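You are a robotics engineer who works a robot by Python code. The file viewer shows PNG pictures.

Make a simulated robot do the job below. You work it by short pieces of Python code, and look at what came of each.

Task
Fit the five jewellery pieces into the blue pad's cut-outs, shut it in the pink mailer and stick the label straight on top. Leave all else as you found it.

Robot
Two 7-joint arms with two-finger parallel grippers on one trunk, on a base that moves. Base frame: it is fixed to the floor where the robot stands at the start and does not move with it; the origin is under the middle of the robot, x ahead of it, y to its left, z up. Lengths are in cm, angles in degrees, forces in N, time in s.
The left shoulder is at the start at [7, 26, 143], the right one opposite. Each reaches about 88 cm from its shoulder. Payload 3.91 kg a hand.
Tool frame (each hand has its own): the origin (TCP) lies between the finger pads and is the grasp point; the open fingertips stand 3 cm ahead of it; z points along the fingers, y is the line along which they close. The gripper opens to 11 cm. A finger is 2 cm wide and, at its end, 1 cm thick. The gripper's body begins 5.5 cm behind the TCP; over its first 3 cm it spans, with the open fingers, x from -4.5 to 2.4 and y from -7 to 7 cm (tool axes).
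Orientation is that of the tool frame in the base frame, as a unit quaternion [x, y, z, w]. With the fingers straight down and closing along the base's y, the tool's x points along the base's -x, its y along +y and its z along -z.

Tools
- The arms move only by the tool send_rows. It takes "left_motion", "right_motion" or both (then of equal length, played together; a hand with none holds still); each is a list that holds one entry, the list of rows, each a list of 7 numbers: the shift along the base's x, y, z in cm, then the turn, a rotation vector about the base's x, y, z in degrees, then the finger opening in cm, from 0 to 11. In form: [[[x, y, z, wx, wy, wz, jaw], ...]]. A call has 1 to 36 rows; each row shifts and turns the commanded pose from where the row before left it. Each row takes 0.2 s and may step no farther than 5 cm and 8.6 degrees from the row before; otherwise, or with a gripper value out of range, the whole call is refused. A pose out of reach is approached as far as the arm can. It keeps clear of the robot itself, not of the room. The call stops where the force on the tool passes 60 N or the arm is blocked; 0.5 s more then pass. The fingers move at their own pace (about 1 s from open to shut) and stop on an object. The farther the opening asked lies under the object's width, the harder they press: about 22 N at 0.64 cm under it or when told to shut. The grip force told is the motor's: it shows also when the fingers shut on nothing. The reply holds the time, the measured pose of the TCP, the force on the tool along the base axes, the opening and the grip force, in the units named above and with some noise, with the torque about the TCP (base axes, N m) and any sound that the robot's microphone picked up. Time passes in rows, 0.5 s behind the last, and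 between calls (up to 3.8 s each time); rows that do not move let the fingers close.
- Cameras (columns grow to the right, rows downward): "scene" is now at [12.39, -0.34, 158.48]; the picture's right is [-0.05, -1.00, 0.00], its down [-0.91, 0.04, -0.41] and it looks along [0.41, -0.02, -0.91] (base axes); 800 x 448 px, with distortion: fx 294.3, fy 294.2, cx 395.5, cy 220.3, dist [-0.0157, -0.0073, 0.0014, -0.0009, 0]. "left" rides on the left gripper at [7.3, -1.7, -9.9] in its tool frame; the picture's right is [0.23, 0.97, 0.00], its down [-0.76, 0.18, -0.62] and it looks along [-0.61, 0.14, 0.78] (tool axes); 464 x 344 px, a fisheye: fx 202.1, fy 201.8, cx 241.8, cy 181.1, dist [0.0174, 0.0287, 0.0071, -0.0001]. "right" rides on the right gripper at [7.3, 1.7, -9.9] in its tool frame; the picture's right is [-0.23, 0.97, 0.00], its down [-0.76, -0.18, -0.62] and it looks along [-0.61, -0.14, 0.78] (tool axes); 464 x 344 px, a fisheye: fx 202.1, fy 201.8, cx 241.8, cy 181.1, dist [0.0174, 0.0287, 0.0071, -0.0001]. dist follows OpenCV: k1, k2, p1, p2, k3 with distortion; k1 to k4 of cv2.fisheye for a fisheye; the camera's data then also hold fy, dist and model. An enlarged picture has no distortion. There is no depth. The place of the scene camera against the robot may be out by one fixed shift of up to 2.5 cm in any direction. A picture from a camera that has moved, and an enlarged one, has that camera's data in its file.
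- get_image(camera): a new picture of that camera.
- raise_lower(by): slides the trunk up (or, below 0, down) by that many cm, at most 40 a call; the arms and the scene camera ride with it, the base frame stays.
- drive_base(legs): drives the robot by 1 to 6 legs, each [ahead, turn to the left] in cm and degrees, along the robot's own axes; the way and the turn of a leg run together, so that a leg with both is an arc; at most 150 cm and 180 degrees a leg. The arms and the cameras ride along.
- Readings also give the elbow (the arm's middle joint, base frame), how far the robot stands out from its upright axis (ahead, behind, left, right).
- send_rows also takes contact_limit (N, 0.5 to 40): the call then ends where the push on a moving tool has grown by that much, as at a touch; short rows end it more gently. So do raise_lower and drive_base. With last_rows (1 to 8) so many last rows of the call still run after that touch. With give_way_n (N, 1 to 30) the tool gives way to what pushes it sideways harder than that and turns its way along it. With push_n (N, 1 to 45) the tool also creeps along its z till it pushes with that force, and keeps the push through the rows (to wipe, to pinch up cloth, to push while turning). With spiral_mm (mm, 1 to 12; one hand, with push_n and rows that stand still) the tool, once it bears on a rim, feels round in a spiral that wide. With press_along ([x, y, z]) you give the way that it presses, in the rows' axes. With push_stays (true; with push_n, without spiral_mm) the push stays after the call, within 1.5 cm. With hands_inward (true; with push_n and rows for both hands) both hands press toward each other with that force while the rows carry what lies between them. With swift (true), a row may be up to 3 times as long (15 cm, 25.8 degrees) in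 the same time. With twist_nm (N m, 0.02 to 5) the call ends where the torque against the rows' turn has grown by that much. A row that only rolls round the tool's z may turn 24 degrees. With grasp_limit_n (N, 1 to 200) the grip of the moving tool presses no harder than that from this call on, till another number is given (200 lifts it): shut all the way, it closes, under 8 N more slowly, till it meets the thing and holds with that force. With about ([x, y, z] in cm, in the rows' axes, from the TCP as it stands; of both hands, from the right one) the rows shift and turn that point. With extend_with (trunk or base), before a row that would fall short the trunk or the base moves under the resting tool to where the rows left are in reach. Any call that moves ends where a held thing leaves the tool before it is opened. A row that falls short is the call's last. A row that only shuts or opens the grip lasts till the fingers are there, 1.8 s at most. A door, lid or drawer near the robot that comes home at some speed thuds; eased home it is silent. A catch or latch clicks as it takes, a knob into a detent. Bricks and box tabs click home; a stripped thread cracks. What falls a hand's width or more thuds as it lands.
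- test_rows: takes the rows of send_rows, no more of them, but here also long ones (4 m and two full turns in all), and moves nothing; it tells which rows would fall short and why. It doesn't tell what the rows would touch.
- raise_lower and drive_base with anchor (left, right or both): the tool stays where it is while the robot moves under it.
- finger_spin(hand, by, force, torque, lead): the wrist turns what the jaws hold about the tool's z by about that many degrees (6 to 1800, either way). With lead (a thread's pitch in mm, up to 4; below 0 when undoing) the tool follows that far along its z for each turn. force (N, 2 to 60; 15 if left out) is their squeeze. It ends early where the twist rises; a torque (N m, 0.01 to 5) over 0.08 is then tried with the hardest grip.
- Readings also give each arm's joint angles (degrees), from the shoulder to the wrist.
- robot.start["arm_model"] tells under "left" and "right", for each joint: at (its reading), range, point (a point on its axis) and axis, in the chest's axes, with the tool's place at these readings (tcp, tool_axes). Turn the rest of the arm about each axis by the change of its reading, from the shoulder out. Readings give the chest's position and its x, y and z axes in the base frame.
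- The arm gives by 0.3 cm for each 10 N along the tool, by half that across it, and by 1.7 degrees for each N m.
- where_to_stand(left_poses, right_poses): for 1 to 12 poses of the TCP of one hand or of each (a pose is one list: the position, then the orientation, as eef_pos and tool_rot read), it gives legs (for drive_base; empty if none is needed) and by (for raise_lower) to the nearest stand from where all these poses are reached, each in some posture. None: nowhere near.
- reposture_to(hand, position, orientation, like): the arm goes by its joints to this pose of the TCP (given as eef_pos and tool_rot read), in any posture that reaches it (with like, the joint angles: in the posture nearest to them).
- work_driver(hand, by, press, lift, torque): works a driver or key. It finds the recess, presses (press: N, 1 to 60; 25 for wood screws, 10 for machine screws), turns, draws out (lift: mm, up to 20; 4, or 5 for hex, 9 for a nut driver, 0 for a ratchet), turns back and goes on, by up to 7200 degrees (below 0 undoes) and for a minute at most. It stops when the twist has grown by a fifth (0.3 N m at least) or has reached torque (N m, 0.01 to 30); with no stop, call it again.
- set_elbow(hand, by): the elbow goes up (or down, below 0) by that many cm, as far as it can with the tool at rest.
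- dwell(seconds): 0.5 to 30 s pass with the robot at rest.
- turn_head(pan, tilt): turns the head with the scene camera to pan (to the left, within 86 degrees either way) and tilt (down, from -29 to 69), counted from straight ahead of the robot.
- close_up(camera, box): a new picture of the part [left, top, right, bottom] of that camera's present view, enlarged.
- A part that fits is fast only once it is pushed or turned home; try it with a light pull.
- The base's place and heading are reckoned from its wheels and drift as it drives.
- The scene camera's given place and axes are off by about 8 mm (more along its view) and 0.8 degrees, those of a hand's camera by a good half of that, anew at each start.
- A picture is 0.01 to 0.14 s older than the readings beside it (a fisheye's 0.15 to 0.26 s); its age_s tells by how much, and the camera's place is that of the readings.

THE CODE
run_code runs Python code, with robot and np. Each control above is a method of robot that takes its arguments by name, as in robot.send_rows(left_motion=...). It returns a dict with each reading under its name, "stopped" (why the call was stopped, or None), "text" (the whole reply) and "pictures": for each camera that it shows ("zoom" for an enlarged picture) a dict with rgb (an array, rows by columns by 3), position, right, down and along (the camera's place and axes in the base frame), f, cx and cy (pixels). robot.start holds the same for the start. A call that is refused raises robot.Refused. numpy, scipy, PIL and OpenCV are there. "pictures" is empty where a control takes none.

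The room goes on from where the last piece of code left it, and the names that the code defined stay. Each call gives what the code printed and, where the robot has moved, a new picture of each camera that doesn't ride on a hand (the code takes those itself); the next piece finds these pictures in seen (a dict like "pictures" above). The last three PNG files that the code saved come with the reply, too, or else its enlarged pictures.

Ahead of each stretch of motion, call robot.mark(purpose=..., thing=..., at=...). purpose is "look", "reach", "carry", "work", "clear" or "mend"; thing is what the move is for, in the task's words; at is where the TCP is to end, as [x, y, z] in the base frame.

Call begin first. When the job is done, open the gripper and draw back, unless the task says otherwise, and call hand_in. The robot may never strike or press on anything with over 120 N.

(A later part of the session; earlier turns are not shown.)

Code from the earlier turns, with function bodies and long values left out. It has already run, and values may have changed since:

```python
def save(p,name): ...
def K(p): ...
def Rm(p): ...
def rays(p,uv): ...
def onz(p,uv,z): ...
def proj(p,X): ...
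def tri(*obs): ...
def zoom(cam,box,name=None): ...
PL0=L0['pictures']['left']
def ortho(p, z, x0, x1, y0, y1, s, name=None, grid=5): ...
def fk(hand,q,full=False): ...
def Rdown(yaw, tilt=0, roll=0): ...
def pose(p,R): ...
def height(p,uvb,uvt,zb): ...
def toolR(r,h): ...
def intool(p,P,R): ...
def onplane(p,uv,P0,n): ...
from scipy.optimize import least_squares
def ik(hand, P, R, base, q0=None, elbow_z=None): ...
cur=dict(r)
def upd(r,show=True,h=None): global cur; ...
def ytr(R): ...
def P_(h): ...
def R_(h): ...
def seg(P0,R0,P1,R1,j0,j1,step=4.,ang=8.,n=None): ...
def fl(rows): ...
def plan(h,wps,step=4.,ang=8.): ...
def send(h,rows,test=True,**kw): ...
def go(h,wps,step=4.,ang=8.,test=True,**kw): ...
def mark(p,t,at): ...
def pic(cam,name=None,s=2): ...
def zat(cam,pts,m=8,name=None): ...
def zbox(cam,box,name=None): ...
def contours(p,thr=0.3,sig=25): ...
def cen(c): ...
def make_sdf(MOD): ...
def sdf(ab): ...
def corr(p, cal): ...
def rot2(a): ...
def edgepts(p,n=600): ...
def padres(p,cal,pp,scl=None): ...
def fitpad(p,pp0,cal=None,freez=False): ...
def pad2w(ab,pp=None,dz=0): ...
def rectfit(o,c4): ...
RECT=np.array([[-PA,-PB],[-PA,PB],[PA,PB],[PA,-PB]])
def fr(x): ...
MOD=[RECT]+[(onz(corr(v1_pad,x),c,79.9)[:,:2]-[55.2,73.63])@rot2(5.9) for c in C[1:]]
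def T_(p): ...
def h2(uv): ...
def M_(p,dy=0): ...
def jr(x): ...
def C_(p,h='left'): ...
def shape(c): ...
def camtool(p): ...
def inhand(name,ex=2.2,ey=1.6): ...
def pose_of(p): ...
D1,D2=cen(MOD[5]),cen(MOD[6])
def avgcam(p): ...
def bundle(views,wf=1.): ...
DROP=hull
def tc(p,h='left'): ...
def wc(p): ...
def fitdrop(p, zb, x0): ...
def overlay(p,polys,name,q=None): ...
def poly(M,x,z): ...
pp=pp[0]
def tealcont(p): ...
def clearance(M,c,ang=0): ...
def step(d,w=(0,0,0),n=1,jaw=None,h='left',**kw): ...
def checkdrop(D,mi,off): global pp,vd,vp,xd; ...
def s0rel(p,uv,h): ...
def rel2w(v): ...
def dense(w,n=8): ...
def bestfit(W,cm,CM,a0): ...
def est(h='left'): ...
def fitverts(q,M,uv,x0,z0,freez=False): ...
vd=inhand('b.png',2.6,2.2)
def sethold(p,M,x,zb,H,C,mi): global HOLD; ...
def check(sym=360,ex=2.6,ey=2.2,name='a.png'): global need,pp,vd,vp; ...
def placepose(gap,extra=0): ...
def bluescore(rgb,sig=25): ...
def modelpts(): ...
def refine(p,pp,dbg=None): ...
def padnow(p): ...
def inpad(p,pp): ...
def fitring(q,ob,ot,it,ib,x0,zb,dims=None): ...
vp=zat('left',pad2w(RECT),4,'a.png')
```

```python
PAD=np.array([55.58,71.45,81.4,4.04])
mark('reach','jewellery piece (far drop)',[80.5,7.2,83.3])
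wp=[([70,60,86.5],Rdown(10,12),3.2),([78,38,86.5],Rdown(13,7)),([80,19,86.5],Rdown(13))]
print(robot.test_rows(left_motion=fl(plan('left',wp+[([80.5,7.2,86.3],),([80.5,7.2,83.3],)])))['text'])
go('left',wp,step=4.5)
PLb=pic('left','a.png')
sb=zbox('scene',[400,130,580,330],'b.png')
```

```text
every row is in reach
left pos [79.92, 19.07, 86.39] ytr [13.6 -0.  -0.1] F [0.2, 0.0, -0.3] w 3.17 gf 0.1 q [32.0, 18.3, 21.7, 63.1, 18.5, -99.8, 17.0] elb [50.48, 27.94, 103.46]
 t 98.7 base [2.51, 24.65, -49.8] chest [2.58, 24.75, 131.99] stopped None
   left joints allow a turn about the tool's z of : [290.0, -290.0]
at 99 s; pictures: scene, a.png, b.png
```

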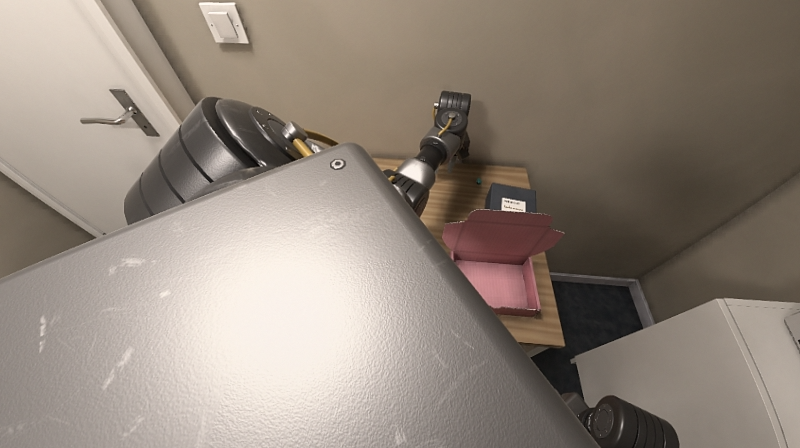

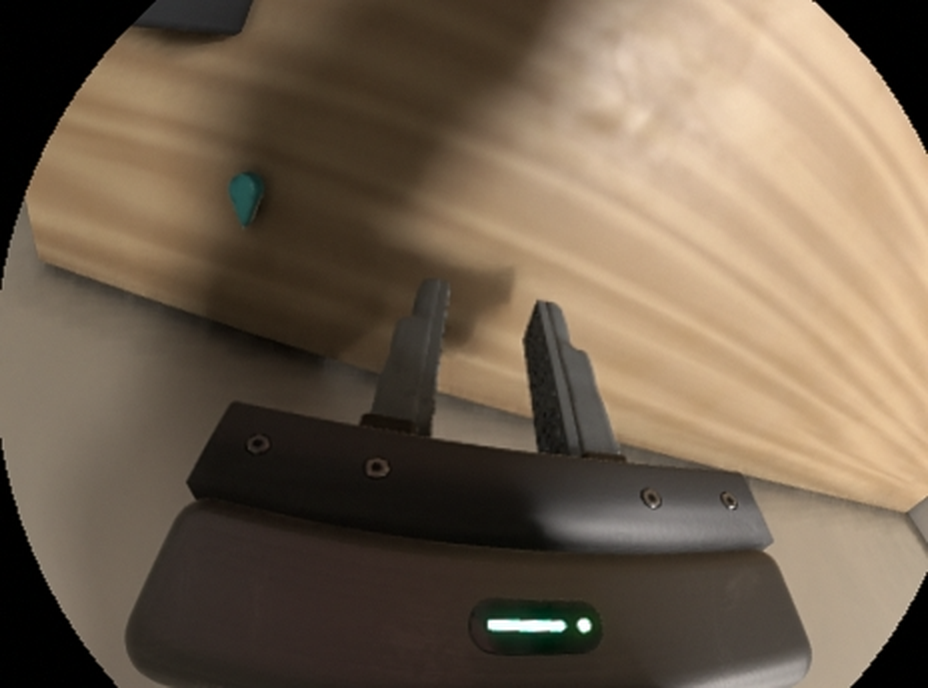

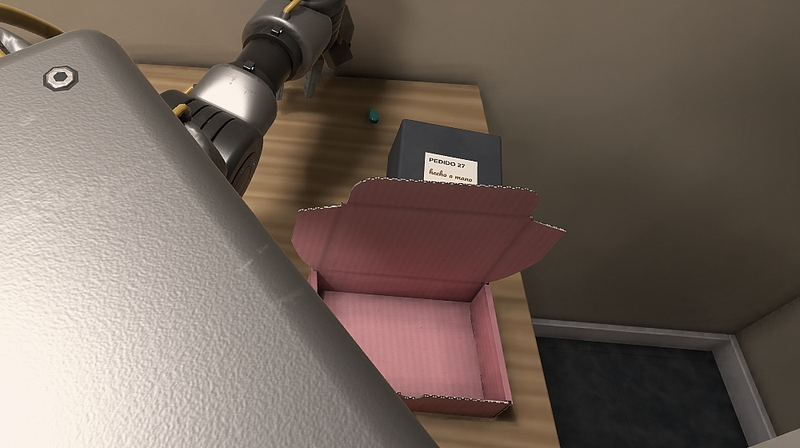

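```python
vb0=zbox('left',[100,75,146,122])
c=onz(wc(vb0),tealcont(vb0).mean(0),80.4)[0];xb,e=fitdrop(vb0,80,[*c[:2],13]);print(xb,e,'disp corner',onz(C_(PLb),h2((241,34)),80))
Pe,Re=pose_of(vb0)
g=np.r_[xb[:2]+rot2(xb[2])@[-.2,0],85.2]
go('left',[(g+[0,1,.8],Rdown(xb[2]),2.8,3),(g,None,None,1.)])
vb1=inhand('a.png',2.8,2.2)
sb=zbox('scene',[400,130,580,330],'b.png')
```

```text
[80.72  7.41 12.4 ] 1.1111684654132141 disp corner [[74.18  5.23 80.  ]]
left pos [80.74, 7.32, 85.23] ytr [12.2 -0.2  0. ] F [0.2, -0.5, -0.8] w 2.77 gf 0.0 q [47.7, 14.1, 14.3, 36.5, 16.9, -85.7, 25.0] elb [53.25, 20.51, 109.77]
 t 100.4 base [2.51, 24.65, -49.8] chest [2.59, 24.66, 131.99] stopped None
   left joints allow a turn about the tool's z of : [250.0, -170.0]
at 100 s; pictures: scene, a.png, b.png
```

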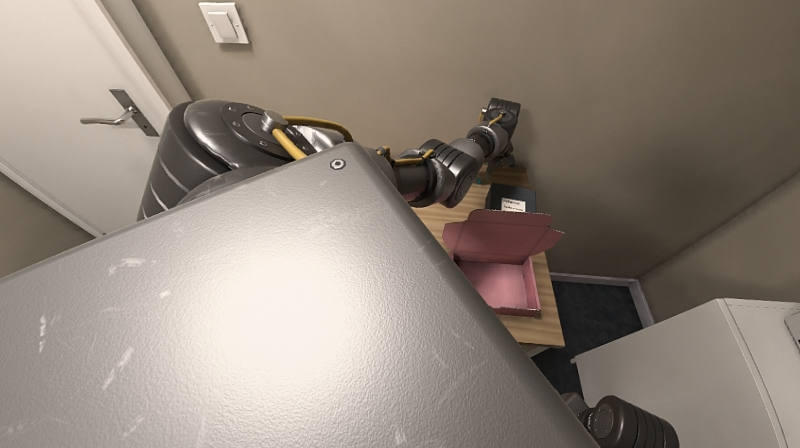

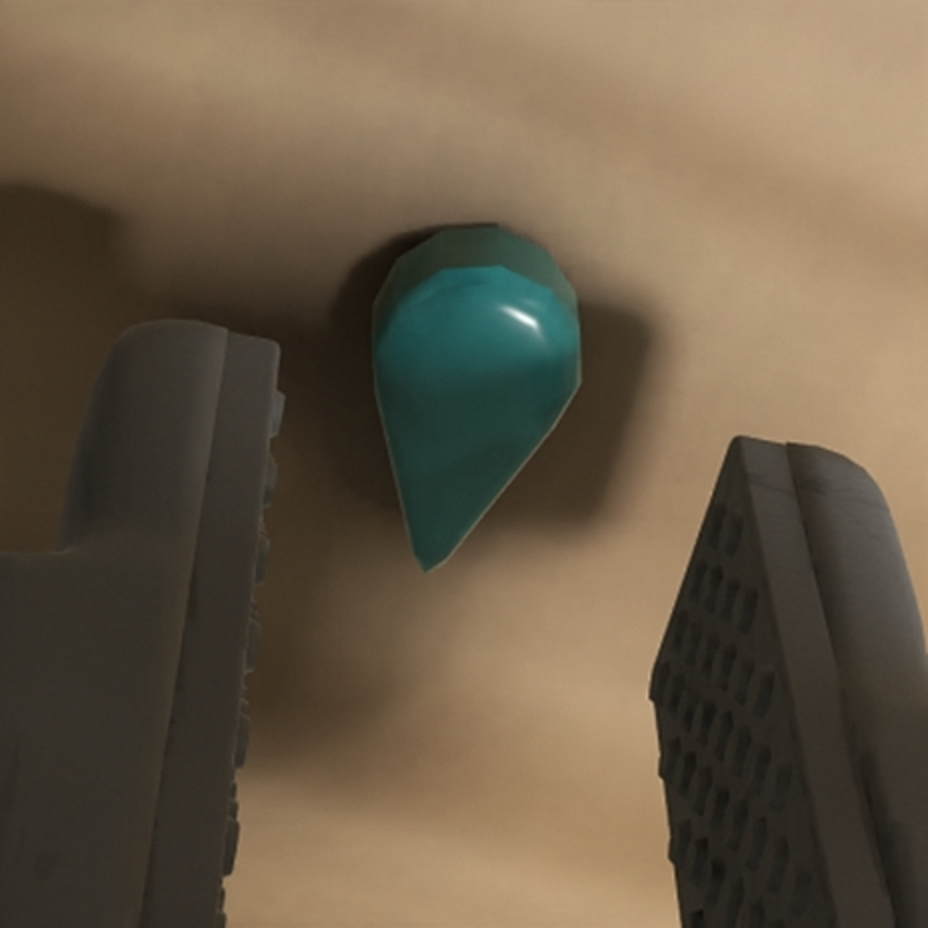

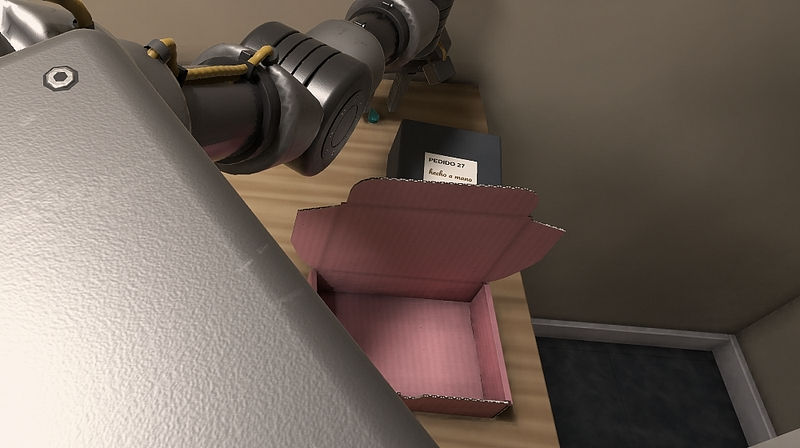

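```python
def fit3(q,M3,uv,x0,zb,freez=False):
    uv=h2(uv);M3=np.asarray(M3,float)
    def f(x):
        X=poly(M3[:,:2],x[:3],x[3] if freez else zb);X[:,2]+=M3[:,2]
        return np.r_[(proj(q,X)-uv).ravel(),(x[3]-zb)*1e-3]
    s=least_squares(f,np.r_[x0,zb]);return s.x,s.fun.std()
M3=[[*DROP[8],0],[*DROP[7],0],[*DROP[8],.62],[*DROP[7],.62],[1.49,0,.62],[*DROP[3],.62]]
uv=[(443,229),(497,226),(442,269),(499,266),(426,572),(558,423)]
print(fit3(wc(vb1),M3,uv,xb,80,True));xb,e=fit3(wc(vb1),M3,uv,xb,80);print(xb,e,fitdrop(vb1,80,xb[:3]))
Pe,Re=pose_of(vb1)
g=np.r_[xb[:2]+rot2(xb[2])@[-.2,0],83.33]
go('left',[(g+P_('left')-Pe,Rdown(xb[2]),2.5,1.)])
vb2=inhand('a.png',2.8,2.2)
x,e=fitdrop(vb2,80,xb[:3]);Pe,Re=pose_of(vb2);print(x,e,Pe,ytr(Re))
```

```text
(array([80.75,  7.32, 13.83, 79.91]), np.float64(1.4949317342980493))
[80.71  7.3  13.83 80.  ] 1.5181569638751966 (array([80.67,  7.27, 13.14]), np.float64(0.6426148625777645))
left pos [80.39, 7.11, 83.46] ytr [13.6 -0.   0. ] F [0.4, -0.1, -0.4] w 2.48 gf 0.0 q [48.4, 14.0, 15.2, 31.9, 16.4, -81.4, 26.7] elb [53.52, 20.17, 109.82]
 t 101.3 base [2.51, 24.65, -49.8] chest [2.59, 24.7, 131.99] stopped None
   left joints allow a turn about the tool's z of : [250.0, -170.0]
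[80.89  7.33 13.69] 2.5375966562898333 [80.46  7.14 83.48] [13.6  0.1  0. ]
at 101 s; pictures: scene, a.png
```

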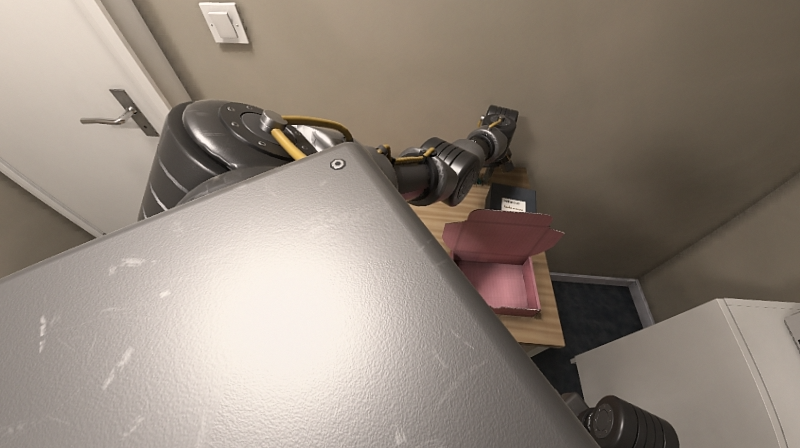

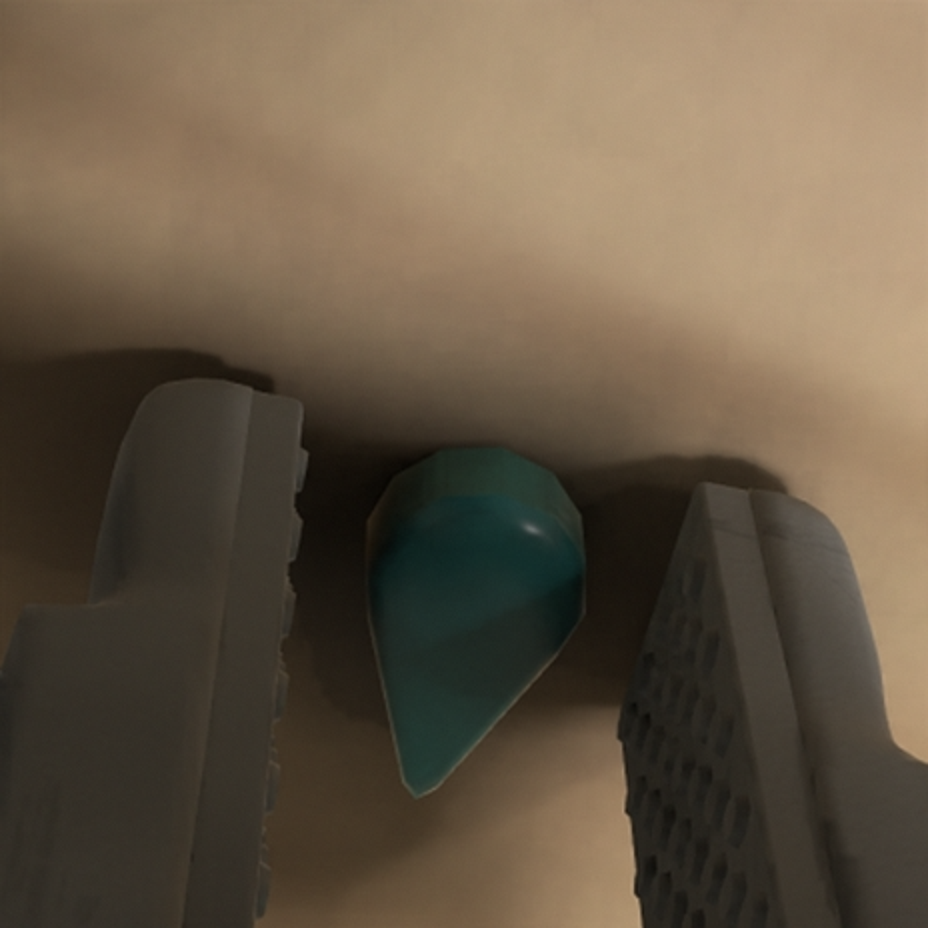

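```python
uv=[(441,449),(500,448),(440,497),(502,495),(417,798),(560,653)]
x,e=fit3(wc(vb2),M3,uv,xb[:3],80,True);print(x,e)
send('left',[[.1,.08,-.13,0,0,0,2.0],[0,0,0,0,0,0,0]],test=False,grasp_limit_n=12)
vb3=inhand('a.png',2.4,1.6)
```

```text
[80.81  7.29 14.23 80.15] 1.71745929638608
left pos [80.51, 7.37, 83.23] ytr [13.6 -0.   0. ] F [-0.4, -0.4, 0.6] w 1.38 gf 11.3 q [48.8, 14.2, 15.4, 30.7, 16.0, -80.6, 26.9] elb [53.82, 20.09, 110.27]
 t 102.3 base [2.51, 24.65, -49.8] chest [2.58, 24.7, 131.99] stopped None
   left joints allow a turn about the tool's z of : [250.0, -160.0]
at 102 s; pictures: scene, a.png
```

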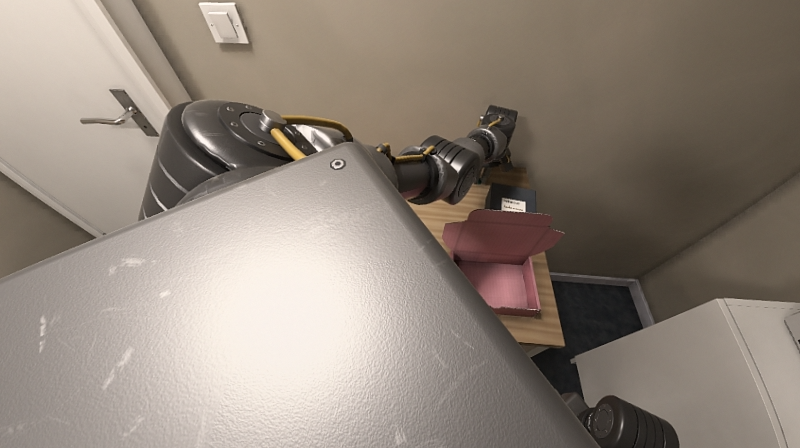

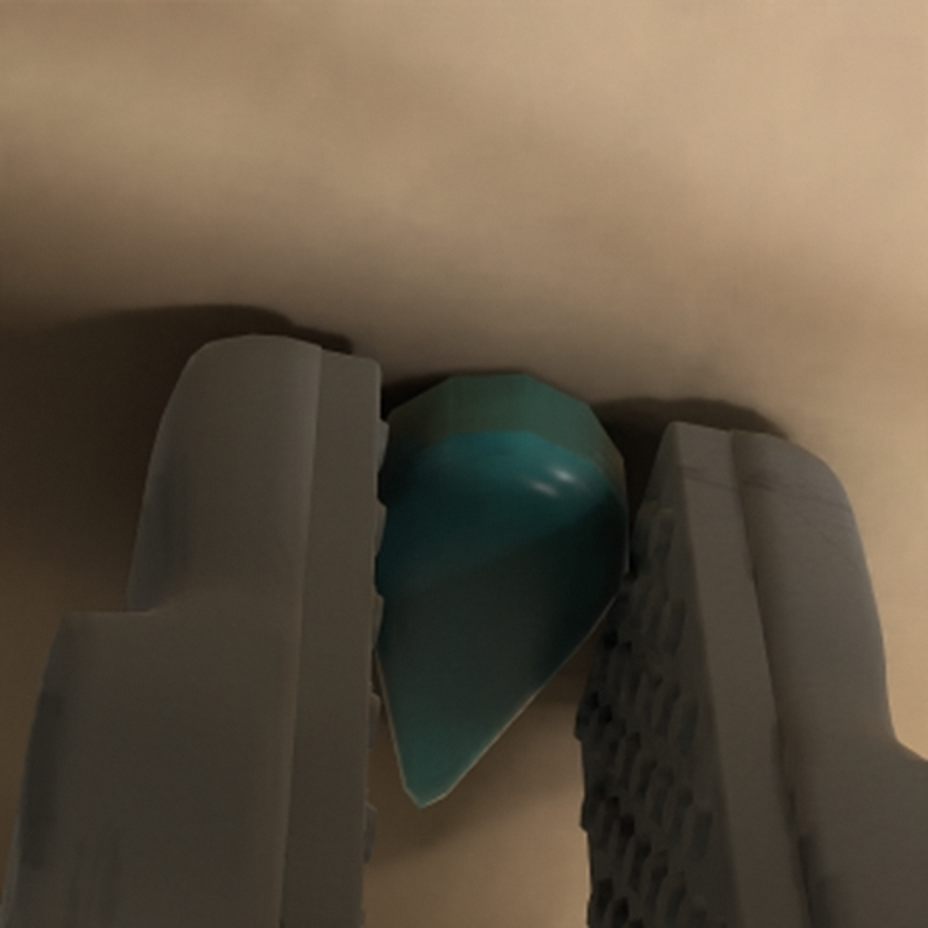

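```python
uv=[(455,376),(529,374),(454,435),(531,432),(423,808)]
Pe,Re=pose_of(vb3);print(Pe,fit3(wc(vb3),M3[:5],uv,xb[:3],80,True))
zb=Pe[2]-3.3
x,e=fit3(wc(vb3),M3[:5],uv,xb[:3],zb);print(x,e)
sethold(vb3,DROP,x,zb,.62,D1,[5])
Pt,Rt=placepose(1.0);print(Pt,ytr(Rt))
mark('carry','jewellery piece (far drop)',placepose(-.3)[0])
r=upd(robot.raise_lower(by=11),h='left')
rows=plan('left',[([77,30,91],Rdown(10)),(Pt+[1,-1.5,1.],Rt),(Pt+[0,0,.5],None,None,1.),(Pt,None,None,.5)],step=4.5)+[[0]*7]
send('left',rows)
n=check(360,2.5,2.)
```

```text
[80.54  7.35 83.27] (array([80.69,  7.42, 13.21, 80.06]), np.float64(1.4088666283904017))
[80.73  7.45 13.2  79.97] 1.455001228479568
[53.24 66.41 85.7 ] [ 4.5 -0.   0.1]
left pos [80.61, 7.43, 94.01] ytr [13.6 -0.  -0.1] F [0.5, -0.2, 0.2] w 1.38 gf 11.9 q [49.0, 14.1, 15.5, 30.6, 17.3, -80.6, 25.7] elb [53.62, 20.11, 121.1]
 t 104.2 base [2.51, 24.65, -49.8] chest [2.53, 24.77, 142.98] stopped None
left pos [53.29, 66.38, 85.84] ytr [ 4.7 -0.1  0.1] F [-0.7, -0.4, 0.2] w 1.38 gf 11.6 q [-1.6, 8.7, 97.9, 85.1, 2.4, -94.0, -45.8] elb [32.72, 42.81, 105.9]
 t 108.3 base [2.51, 24.65, -49.8] chest [2.6, 24.81, 142.97] stopped None
   left joints allow a turn about the tool's z of : [200.0, -290.0]
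pad (array([55.59, 71.62, 81.07,  3.98]), 0.0053, 104, 115) piece [53.4  66.48 82.66] [4.24 0.09 0.01]
need [0.041, 0.161, -1.589, -0.254]
at 108 s; pictures: scene, a.png
```

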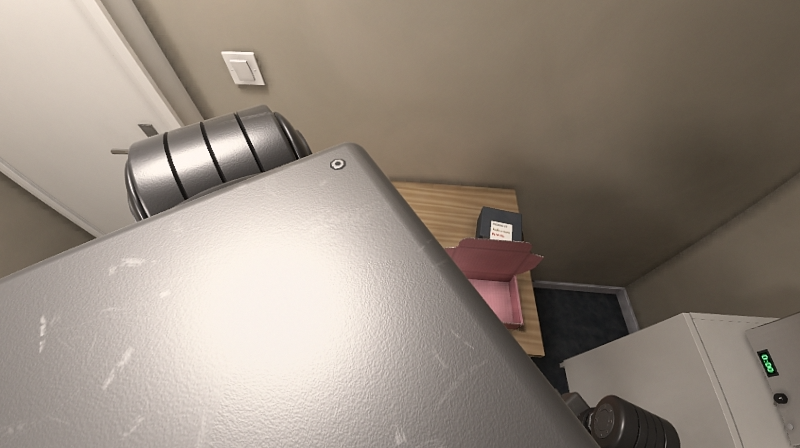

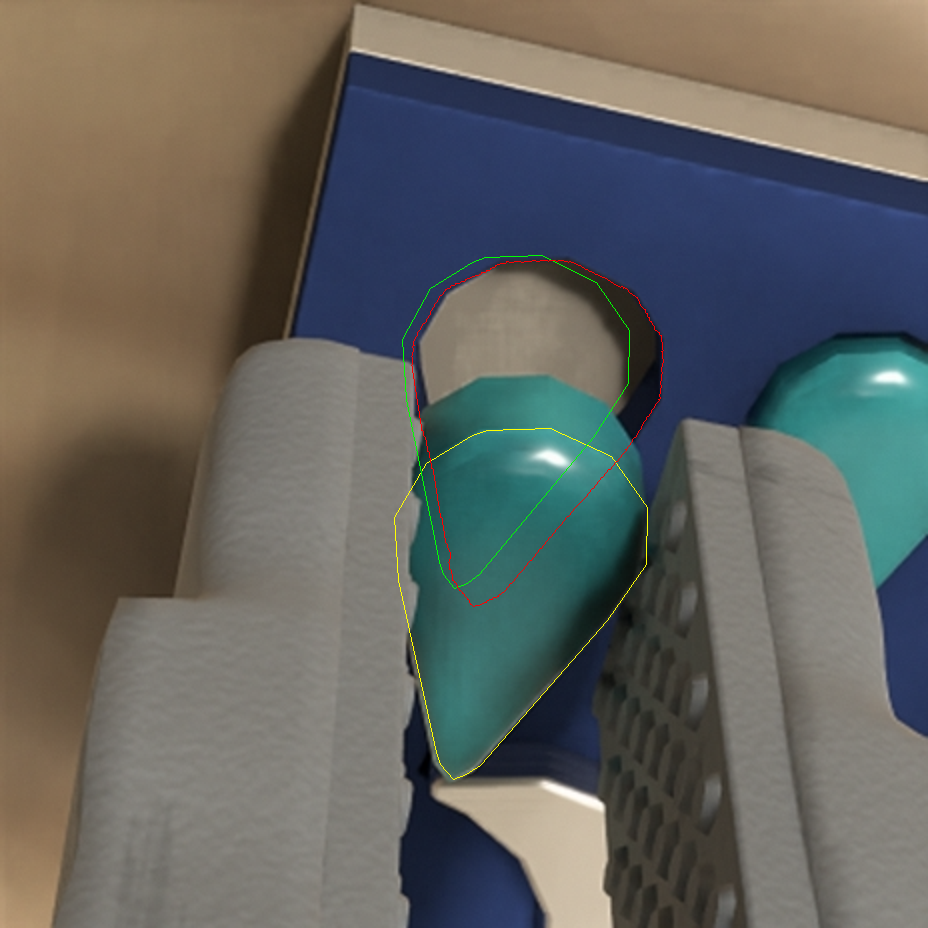

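```python
overlay(vp,[(pad2w(m,pp),'red') for m in MOD],'a.png')
print(refine(vp,PAD.copy()))
```

```text
(array([55.59, 71.62, 81.07,  3.99]), 0.0054, 104, 115)
at 108 s; pictures: a.png
```

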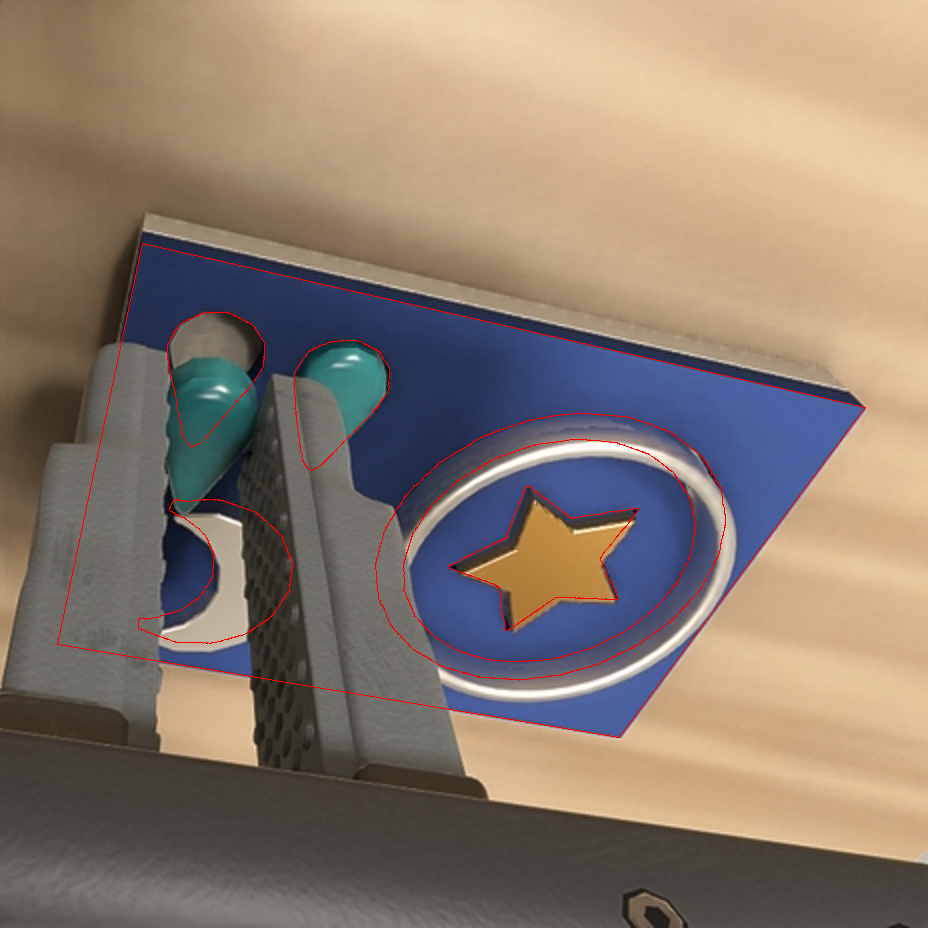

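```python
send('left',[[n[0],n[1]*.8,-.2,0,0,0,0]]+[[0,0,-1.05/3,0,0,0,0]]*3+[[0]*7],test=False)
n=check(360,2.5,2.)
```

```text
left pos [53.28, 66.44, 84.7] ytr [ 4.8 -0.1  0.1] F [-0.2, 0.0, -0.5] w 1.38 gf 11.5 q [-1.5, 9.0, 98.1, 82.3, 2.3, -91.5, -45.8] elb [32.75, 43.51, 106.23]
 t 109.4 base [2.51, 24.65, -49.8] chest [2.6, 24.79, 142.97] stopped None
   left joints allow a turn about the tool's z of : [300.0, -330.0]
pad (array([55.62, 71.5 , 81.25,  4.01]), 0.0048, 86, 87) piece [53.46 66.52 81.45] [4.34 0.12 0.03]
need [0.021, 0.007, -0.204, -0.329]
at 109 s; pictures: scene, a.png
```

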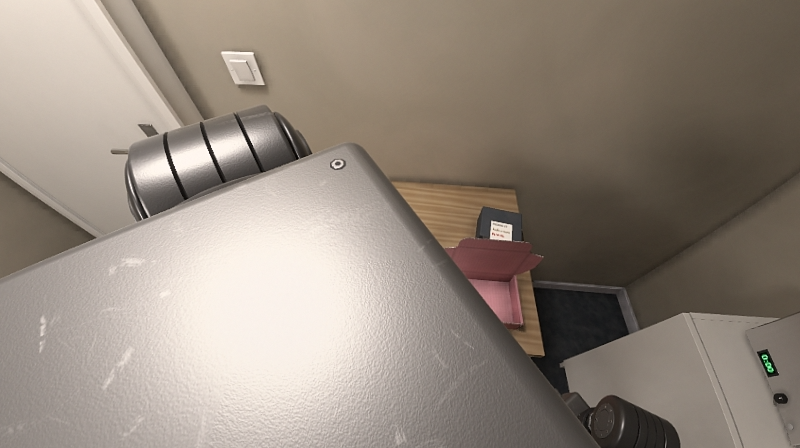

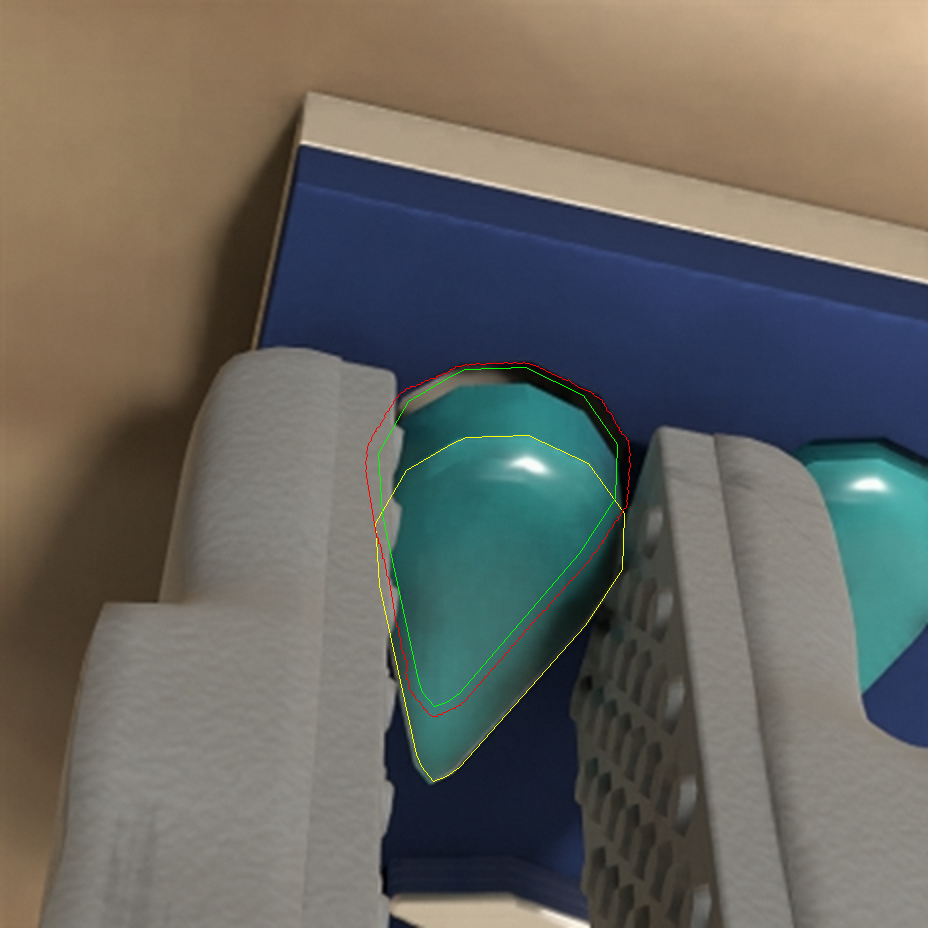

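```python
send('left',[[0.004,0,-.09,0,0,0,0]]*5,test=False,contact_limit=2.)
n=check(360,2.5,2.)
```

```text
left pos [53.27, 66.43, 84.69] ytr [ 4.8 -0.1  0.1] F [0.4, -0.1, 1.6] w 1.38 gf 11.6 q [-1.6, 9.0, 98.1, 82.3, 2.3, -91.4, -45.8] elb [32.75, 43.51, 106.23]
 t 110.4 base [2.51, 24.65, -49.8] chest [2.59, 24.76, 142.97] stopped stopped in row 2 (left hand): the force on the tool changed by as much as was asked; the commanded pose now lies on the row's line, as far along as the tool got
   left joints allow a turn about the tool's z of : [300.0, -330.0]
   stopped in row 2 (left hand) : the force on the tool changed by as much as was asked; the commanded pose now lies on the row's line, as far along as the tool got
pad (array([55.61, 71.49, 81.43,  4.05]), 0.0062, 82, 88) piece [53.45 66.51 81.44] [4.34 0.12 0.04]
need [0.027, 0.004, -0.012, -0.291]
at 110 s; pictures: scene, a.png
```

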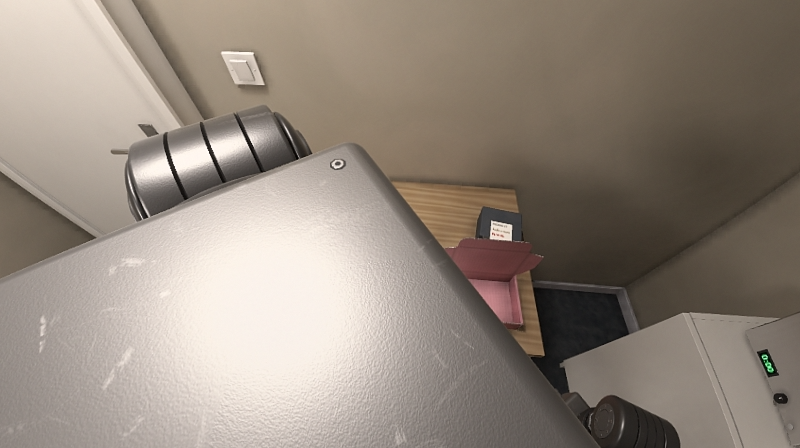

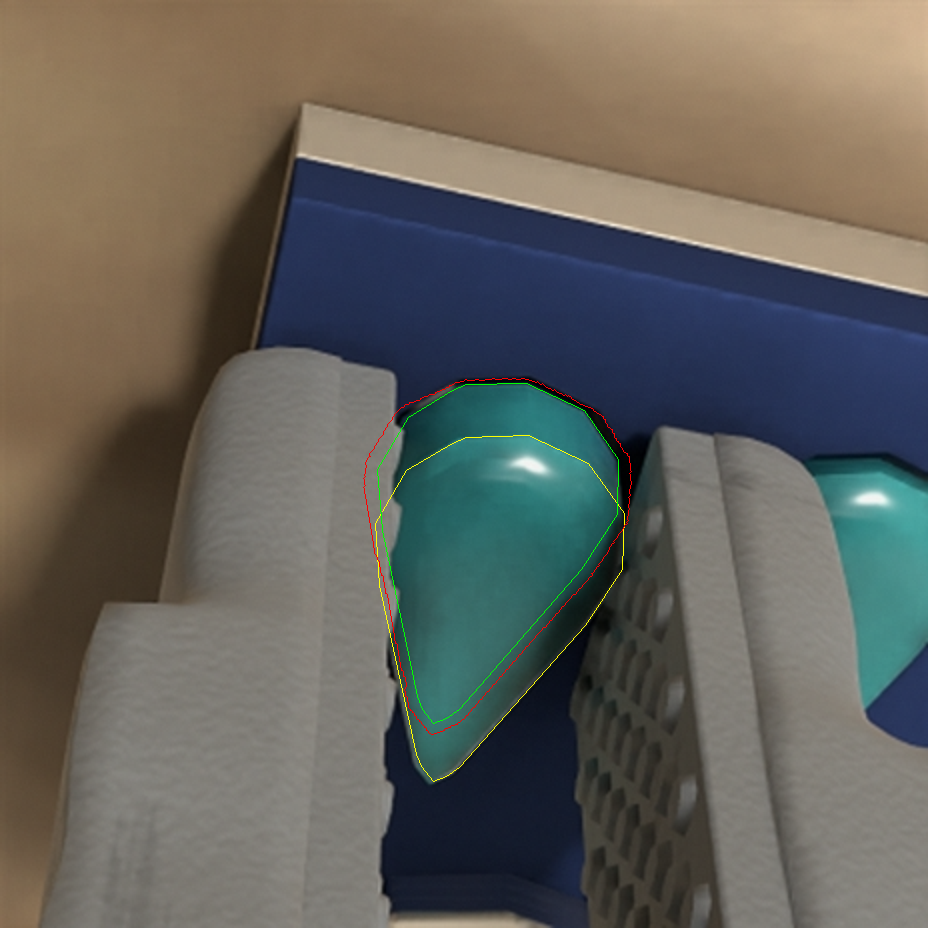

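```python
r=upd(robot.dwell(seconds=1),h='left');print(r['left_torque'])
n=check(360,2.5,2.)
```

```text
left pos [53.28, 66.44, 84.69] ytr [ 4.8 -0.1  0.1] F [-0.6, -1.2, 0.3] w 1.38 gf 11.7 q [-1.5, 9.0, 98.1, 82.3, 2.3, -91.4, -45.8] elb [32.75, 43.51, 106.23]
 t 111.4 base [2.51, 24.65, -49.8] chest [2.59, 24.77, 142.97] stopped None
   left_mean force : [-0.36, -0.36, 0.47]
   right_mean force : [0.22, -0.11, 0.24]
[0.0, -0.02, -0.01]
pad (array([55.62, 71.5 , 81.43,  4.05]), 0.0042, 79, 85) piece [53.46 66.52 81.44] [4.34 0.11 0.04]
need [0.023, -0.0, -0.019, -0.294]
at 111 s; pictures: scene, a.png
```

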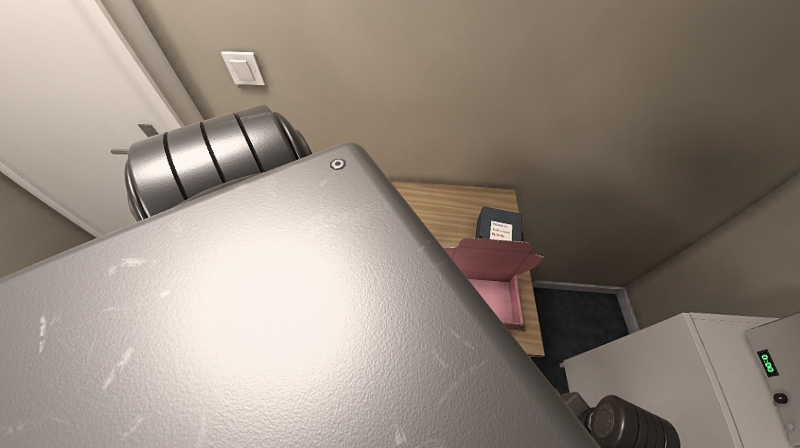

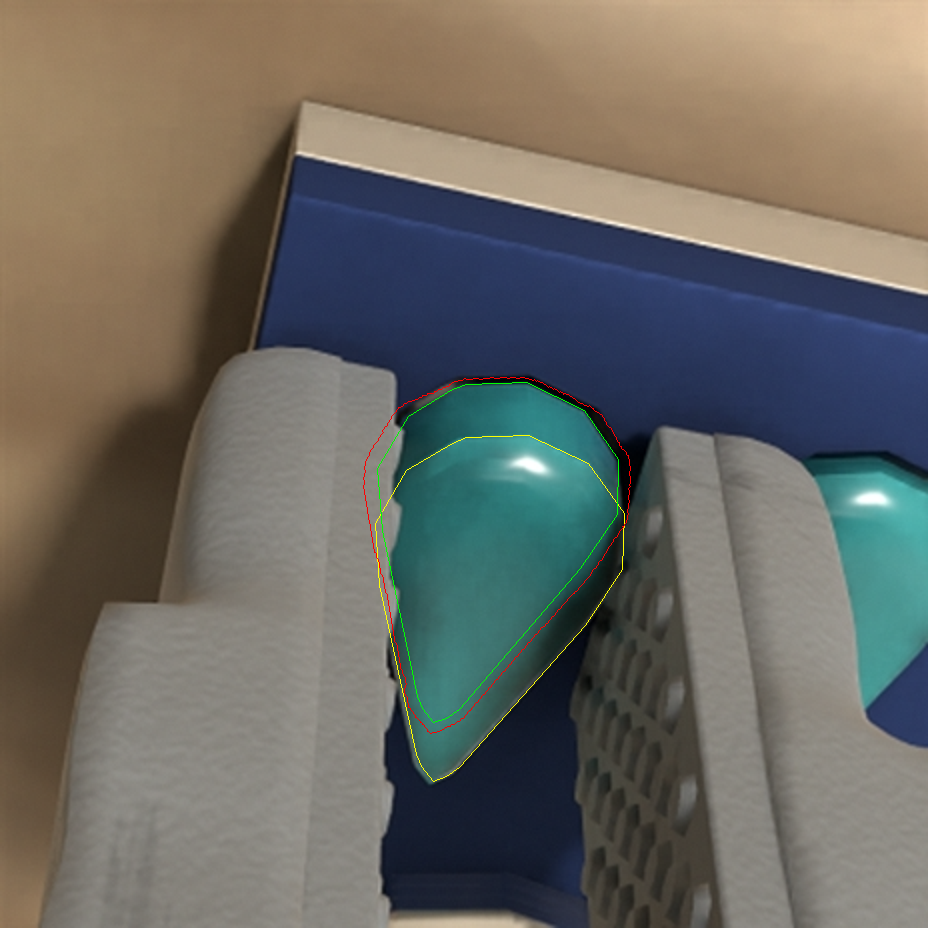

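```python
send('left',[[0.003,0,-.06,0,0,0,0]]*4+[[0]*7]*3,test=False,contact_limit=3.5)
print(cur['left_torque'])
n=check(360,2.5,2.)
```

```text
left pos [53.28, 66.44, 84.69] ytr [ 4.8 -0.1  0.1] F [0.0, 0.5, 0.0] w 1.38 gf 12.1 q [-1.6, 9.0, 98.1, 82.2, 2.3, -91.4, -45.8] elb [32.75, 43.51, 106.23]
 t 112.9 base [2.51, 24.65, -49.8] chest [2.58, 24.76, 142.96] stopped stopped in row 5 (left hand): the force on the tool changed by as much as was asked; the commanded pose now lies on the row's line, as far along as the tool got
   left joints allow a turn about the tool's z of : [300.0, -330.0]
   stopped in row 5 (left hand) : the force on the tool changed by as much as was asked; the commanded pose now lies on the row's line, as far along as the tool got
[0.02, -0.03, 0.04]
pad (array([55.6 , 71.49, 81.44,  4.06]), 0.0067, 77, 84) piece [53.46 66.52 81.44] [4.34 0.11 0.05]
need [0.009, -0.012, -0.008, -0.279]
at 113 s; pictures: scene, a.png
```

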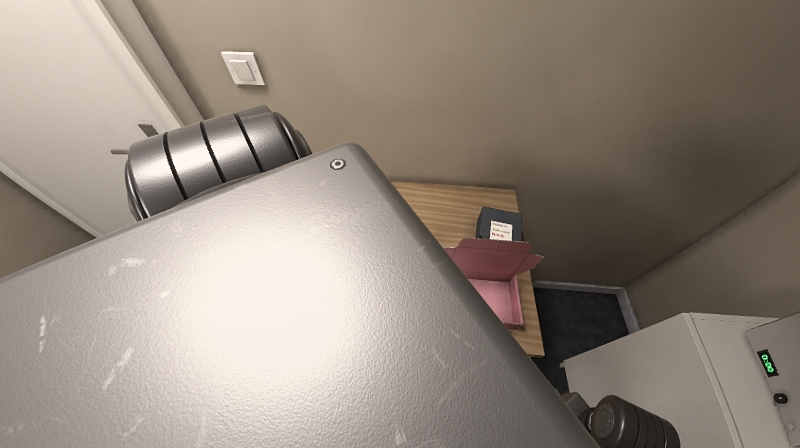

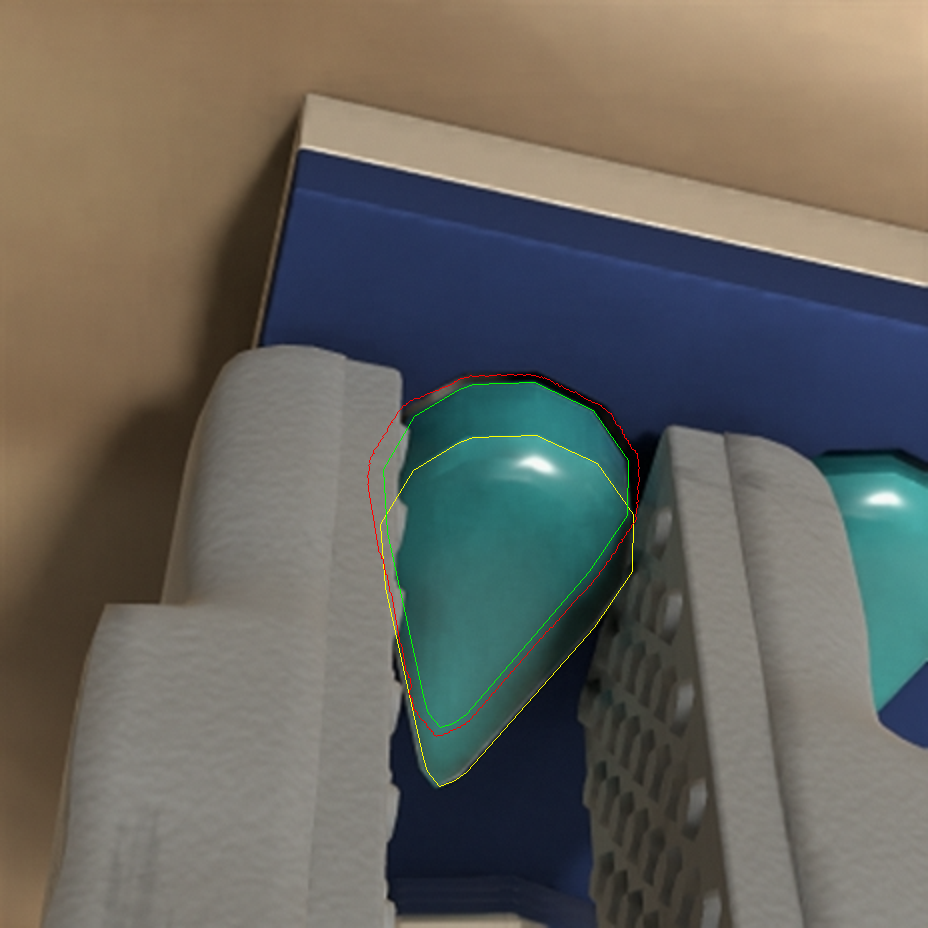

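```python
send('left',[[0,0,0,0,0,0,1.85],[0,0,0,0,0,0,1.85]],test=False)
n=check(360,2.5,2.);z=inhand('b.png',2.5,2)
print(fitdrop(vd,pp[2]-.6,[*pad2w(D1,pp)[0,:2],4]),pad2w(D1,pp))
```

```text
left pos [53.32, 66.44, 84.7] ytr [ 4.7 -0.1  0.2] F [1.1, 0.6, 0.4] w 1.85 gf 0.0 q [-1.6, 9.0, 98.0, 82.2, 2.3, -91.4, -45.7] elb [32.75, 43.51, 106.23]
 t 114.0 base [2.51, 24.65, -49.8] chest [2.6, 24.77, 142.97] stopped None
   left_mean force : [-0.14, -0.04, 0.29]
   right_mean force : [0.03, 0.1, 0.13]
   left joints allow a turn about the tool's z of : [300.0, -330.0]
pad (array([55.61, 71.51, 81.45,  3.99]), 0.007, 89, 99) piece [53.5  66.52 81.45] [4.27 0.12 0.11]
need [-0.024, 0.013, -0.001, -0.281]
(array([53.73, 66.63,  3.52]), np.float64(1.4397549925705444)) [[53.47 66.53 81.45]]
at 114 s; pictures: scene, a.png, b.png
```

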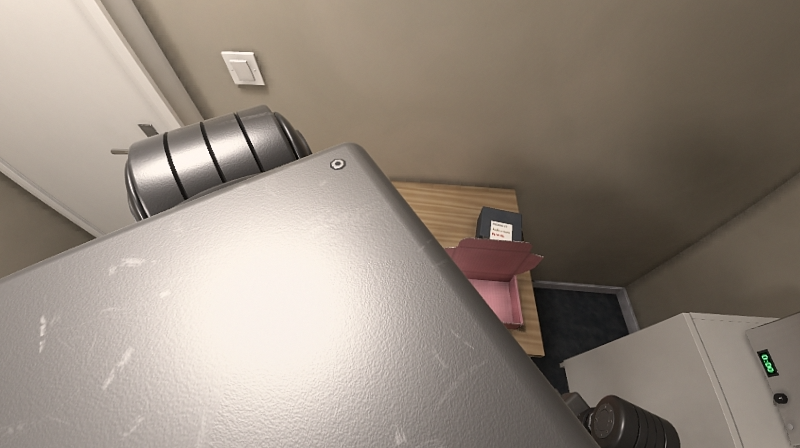

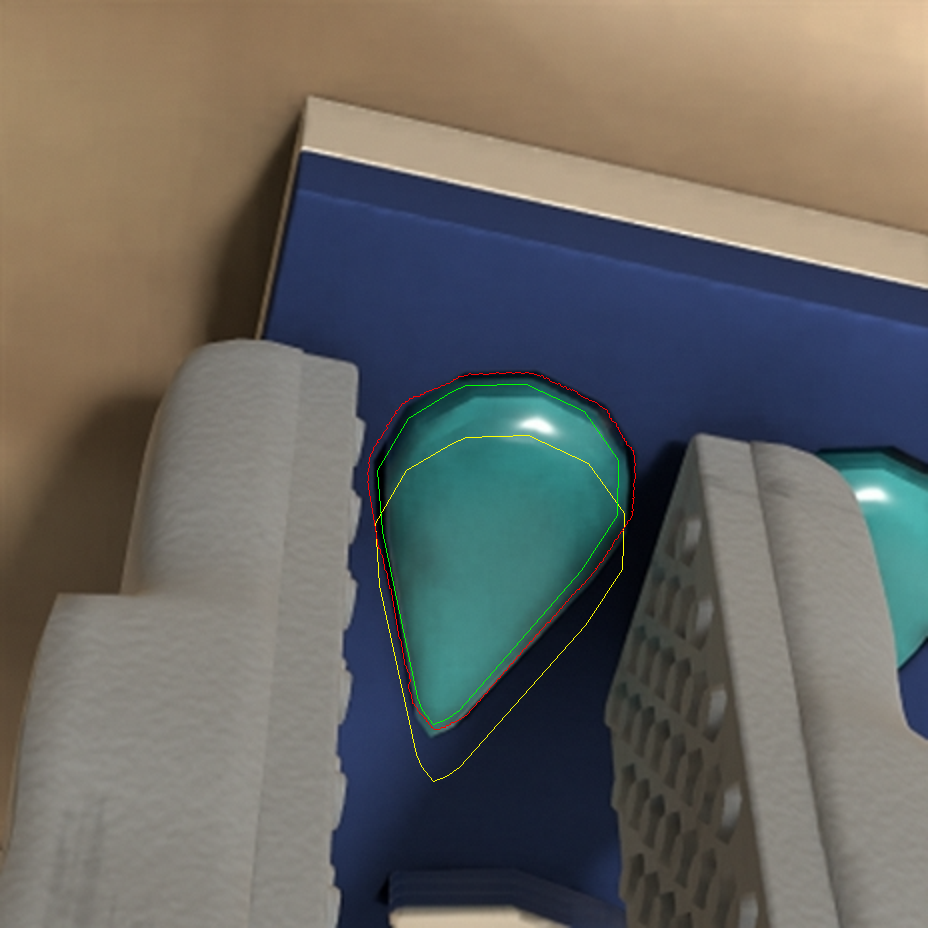

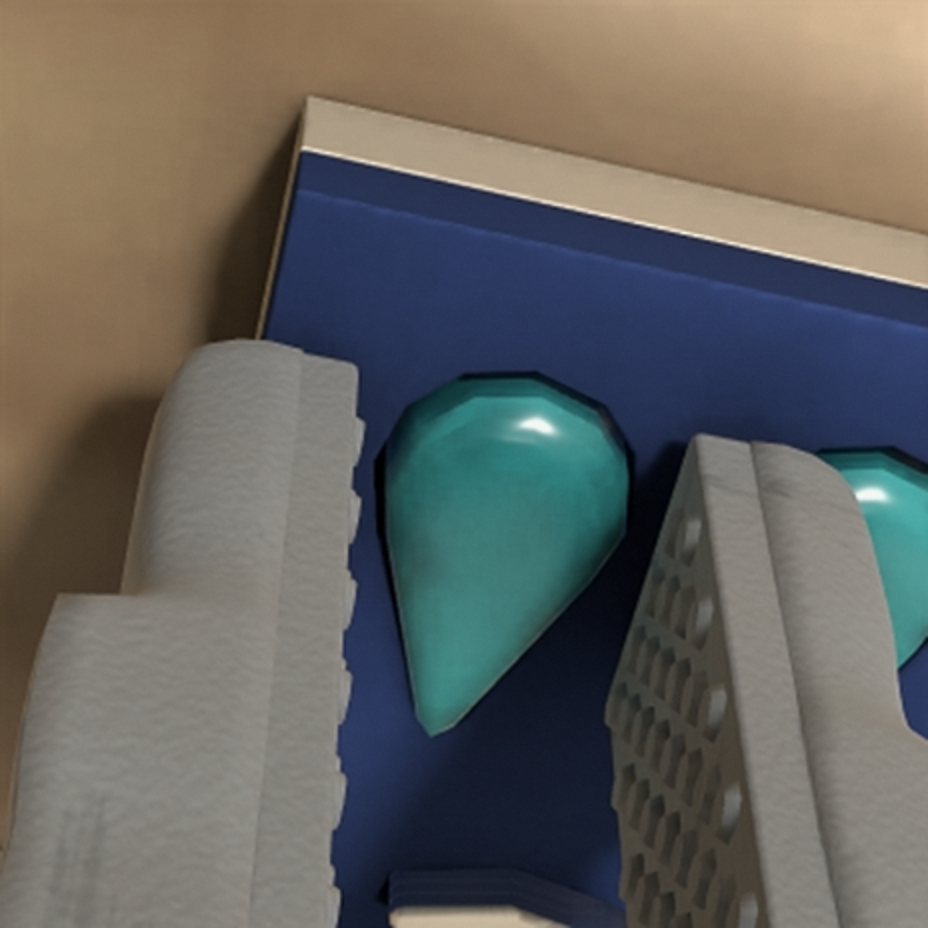

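```python
PAD=np.array([55.6,71.5,81.4,4.02]);SKIP=[1,2,3,4,5,6]
g=pad2w([0,.6])[0]
mark('reach','blue pad',[g[0],g[1],83.2])
go('left',[(P_('left')+[0,0,1.2],None,None,1.2),([g[0],g[1],86.8],Rdown(PAD[3]-90),10.6)])
vp=zat('left',pad2w(RECT),4,'a.png');f=refine(vp,PAD.copy());print(f);f=refine(vp,f[0]);print(f,pose_of(vp)[0])
```

```text
left pos [55.62, 72.1, 86.6] ytr [-85.9  -0.    0. ] F [-1.5, -0.4, 0.1] w 10.65 gf 0.1 q [-6.6, 19.9, 108.8, 69.2, -40.4, -90.0, -103.3] elb [35.79, 50.21, 108.75]
 t 117.2 base [2.51, 24.65, -49.8] chest [2.6, 24.81, 142.97] stopped None
   left joints allow a turn about the tool's z of : [190.0, -360.0]
(array([55.65, 71.62, 81.38,  2.12]), 0.0047, 117, 124)
(array([55.65, 71.62, 81.38,  2.13]), 0.0048, 117, 124) [55.64 72.22 86.66]
at 117 s; pictures: scene, a.png
```

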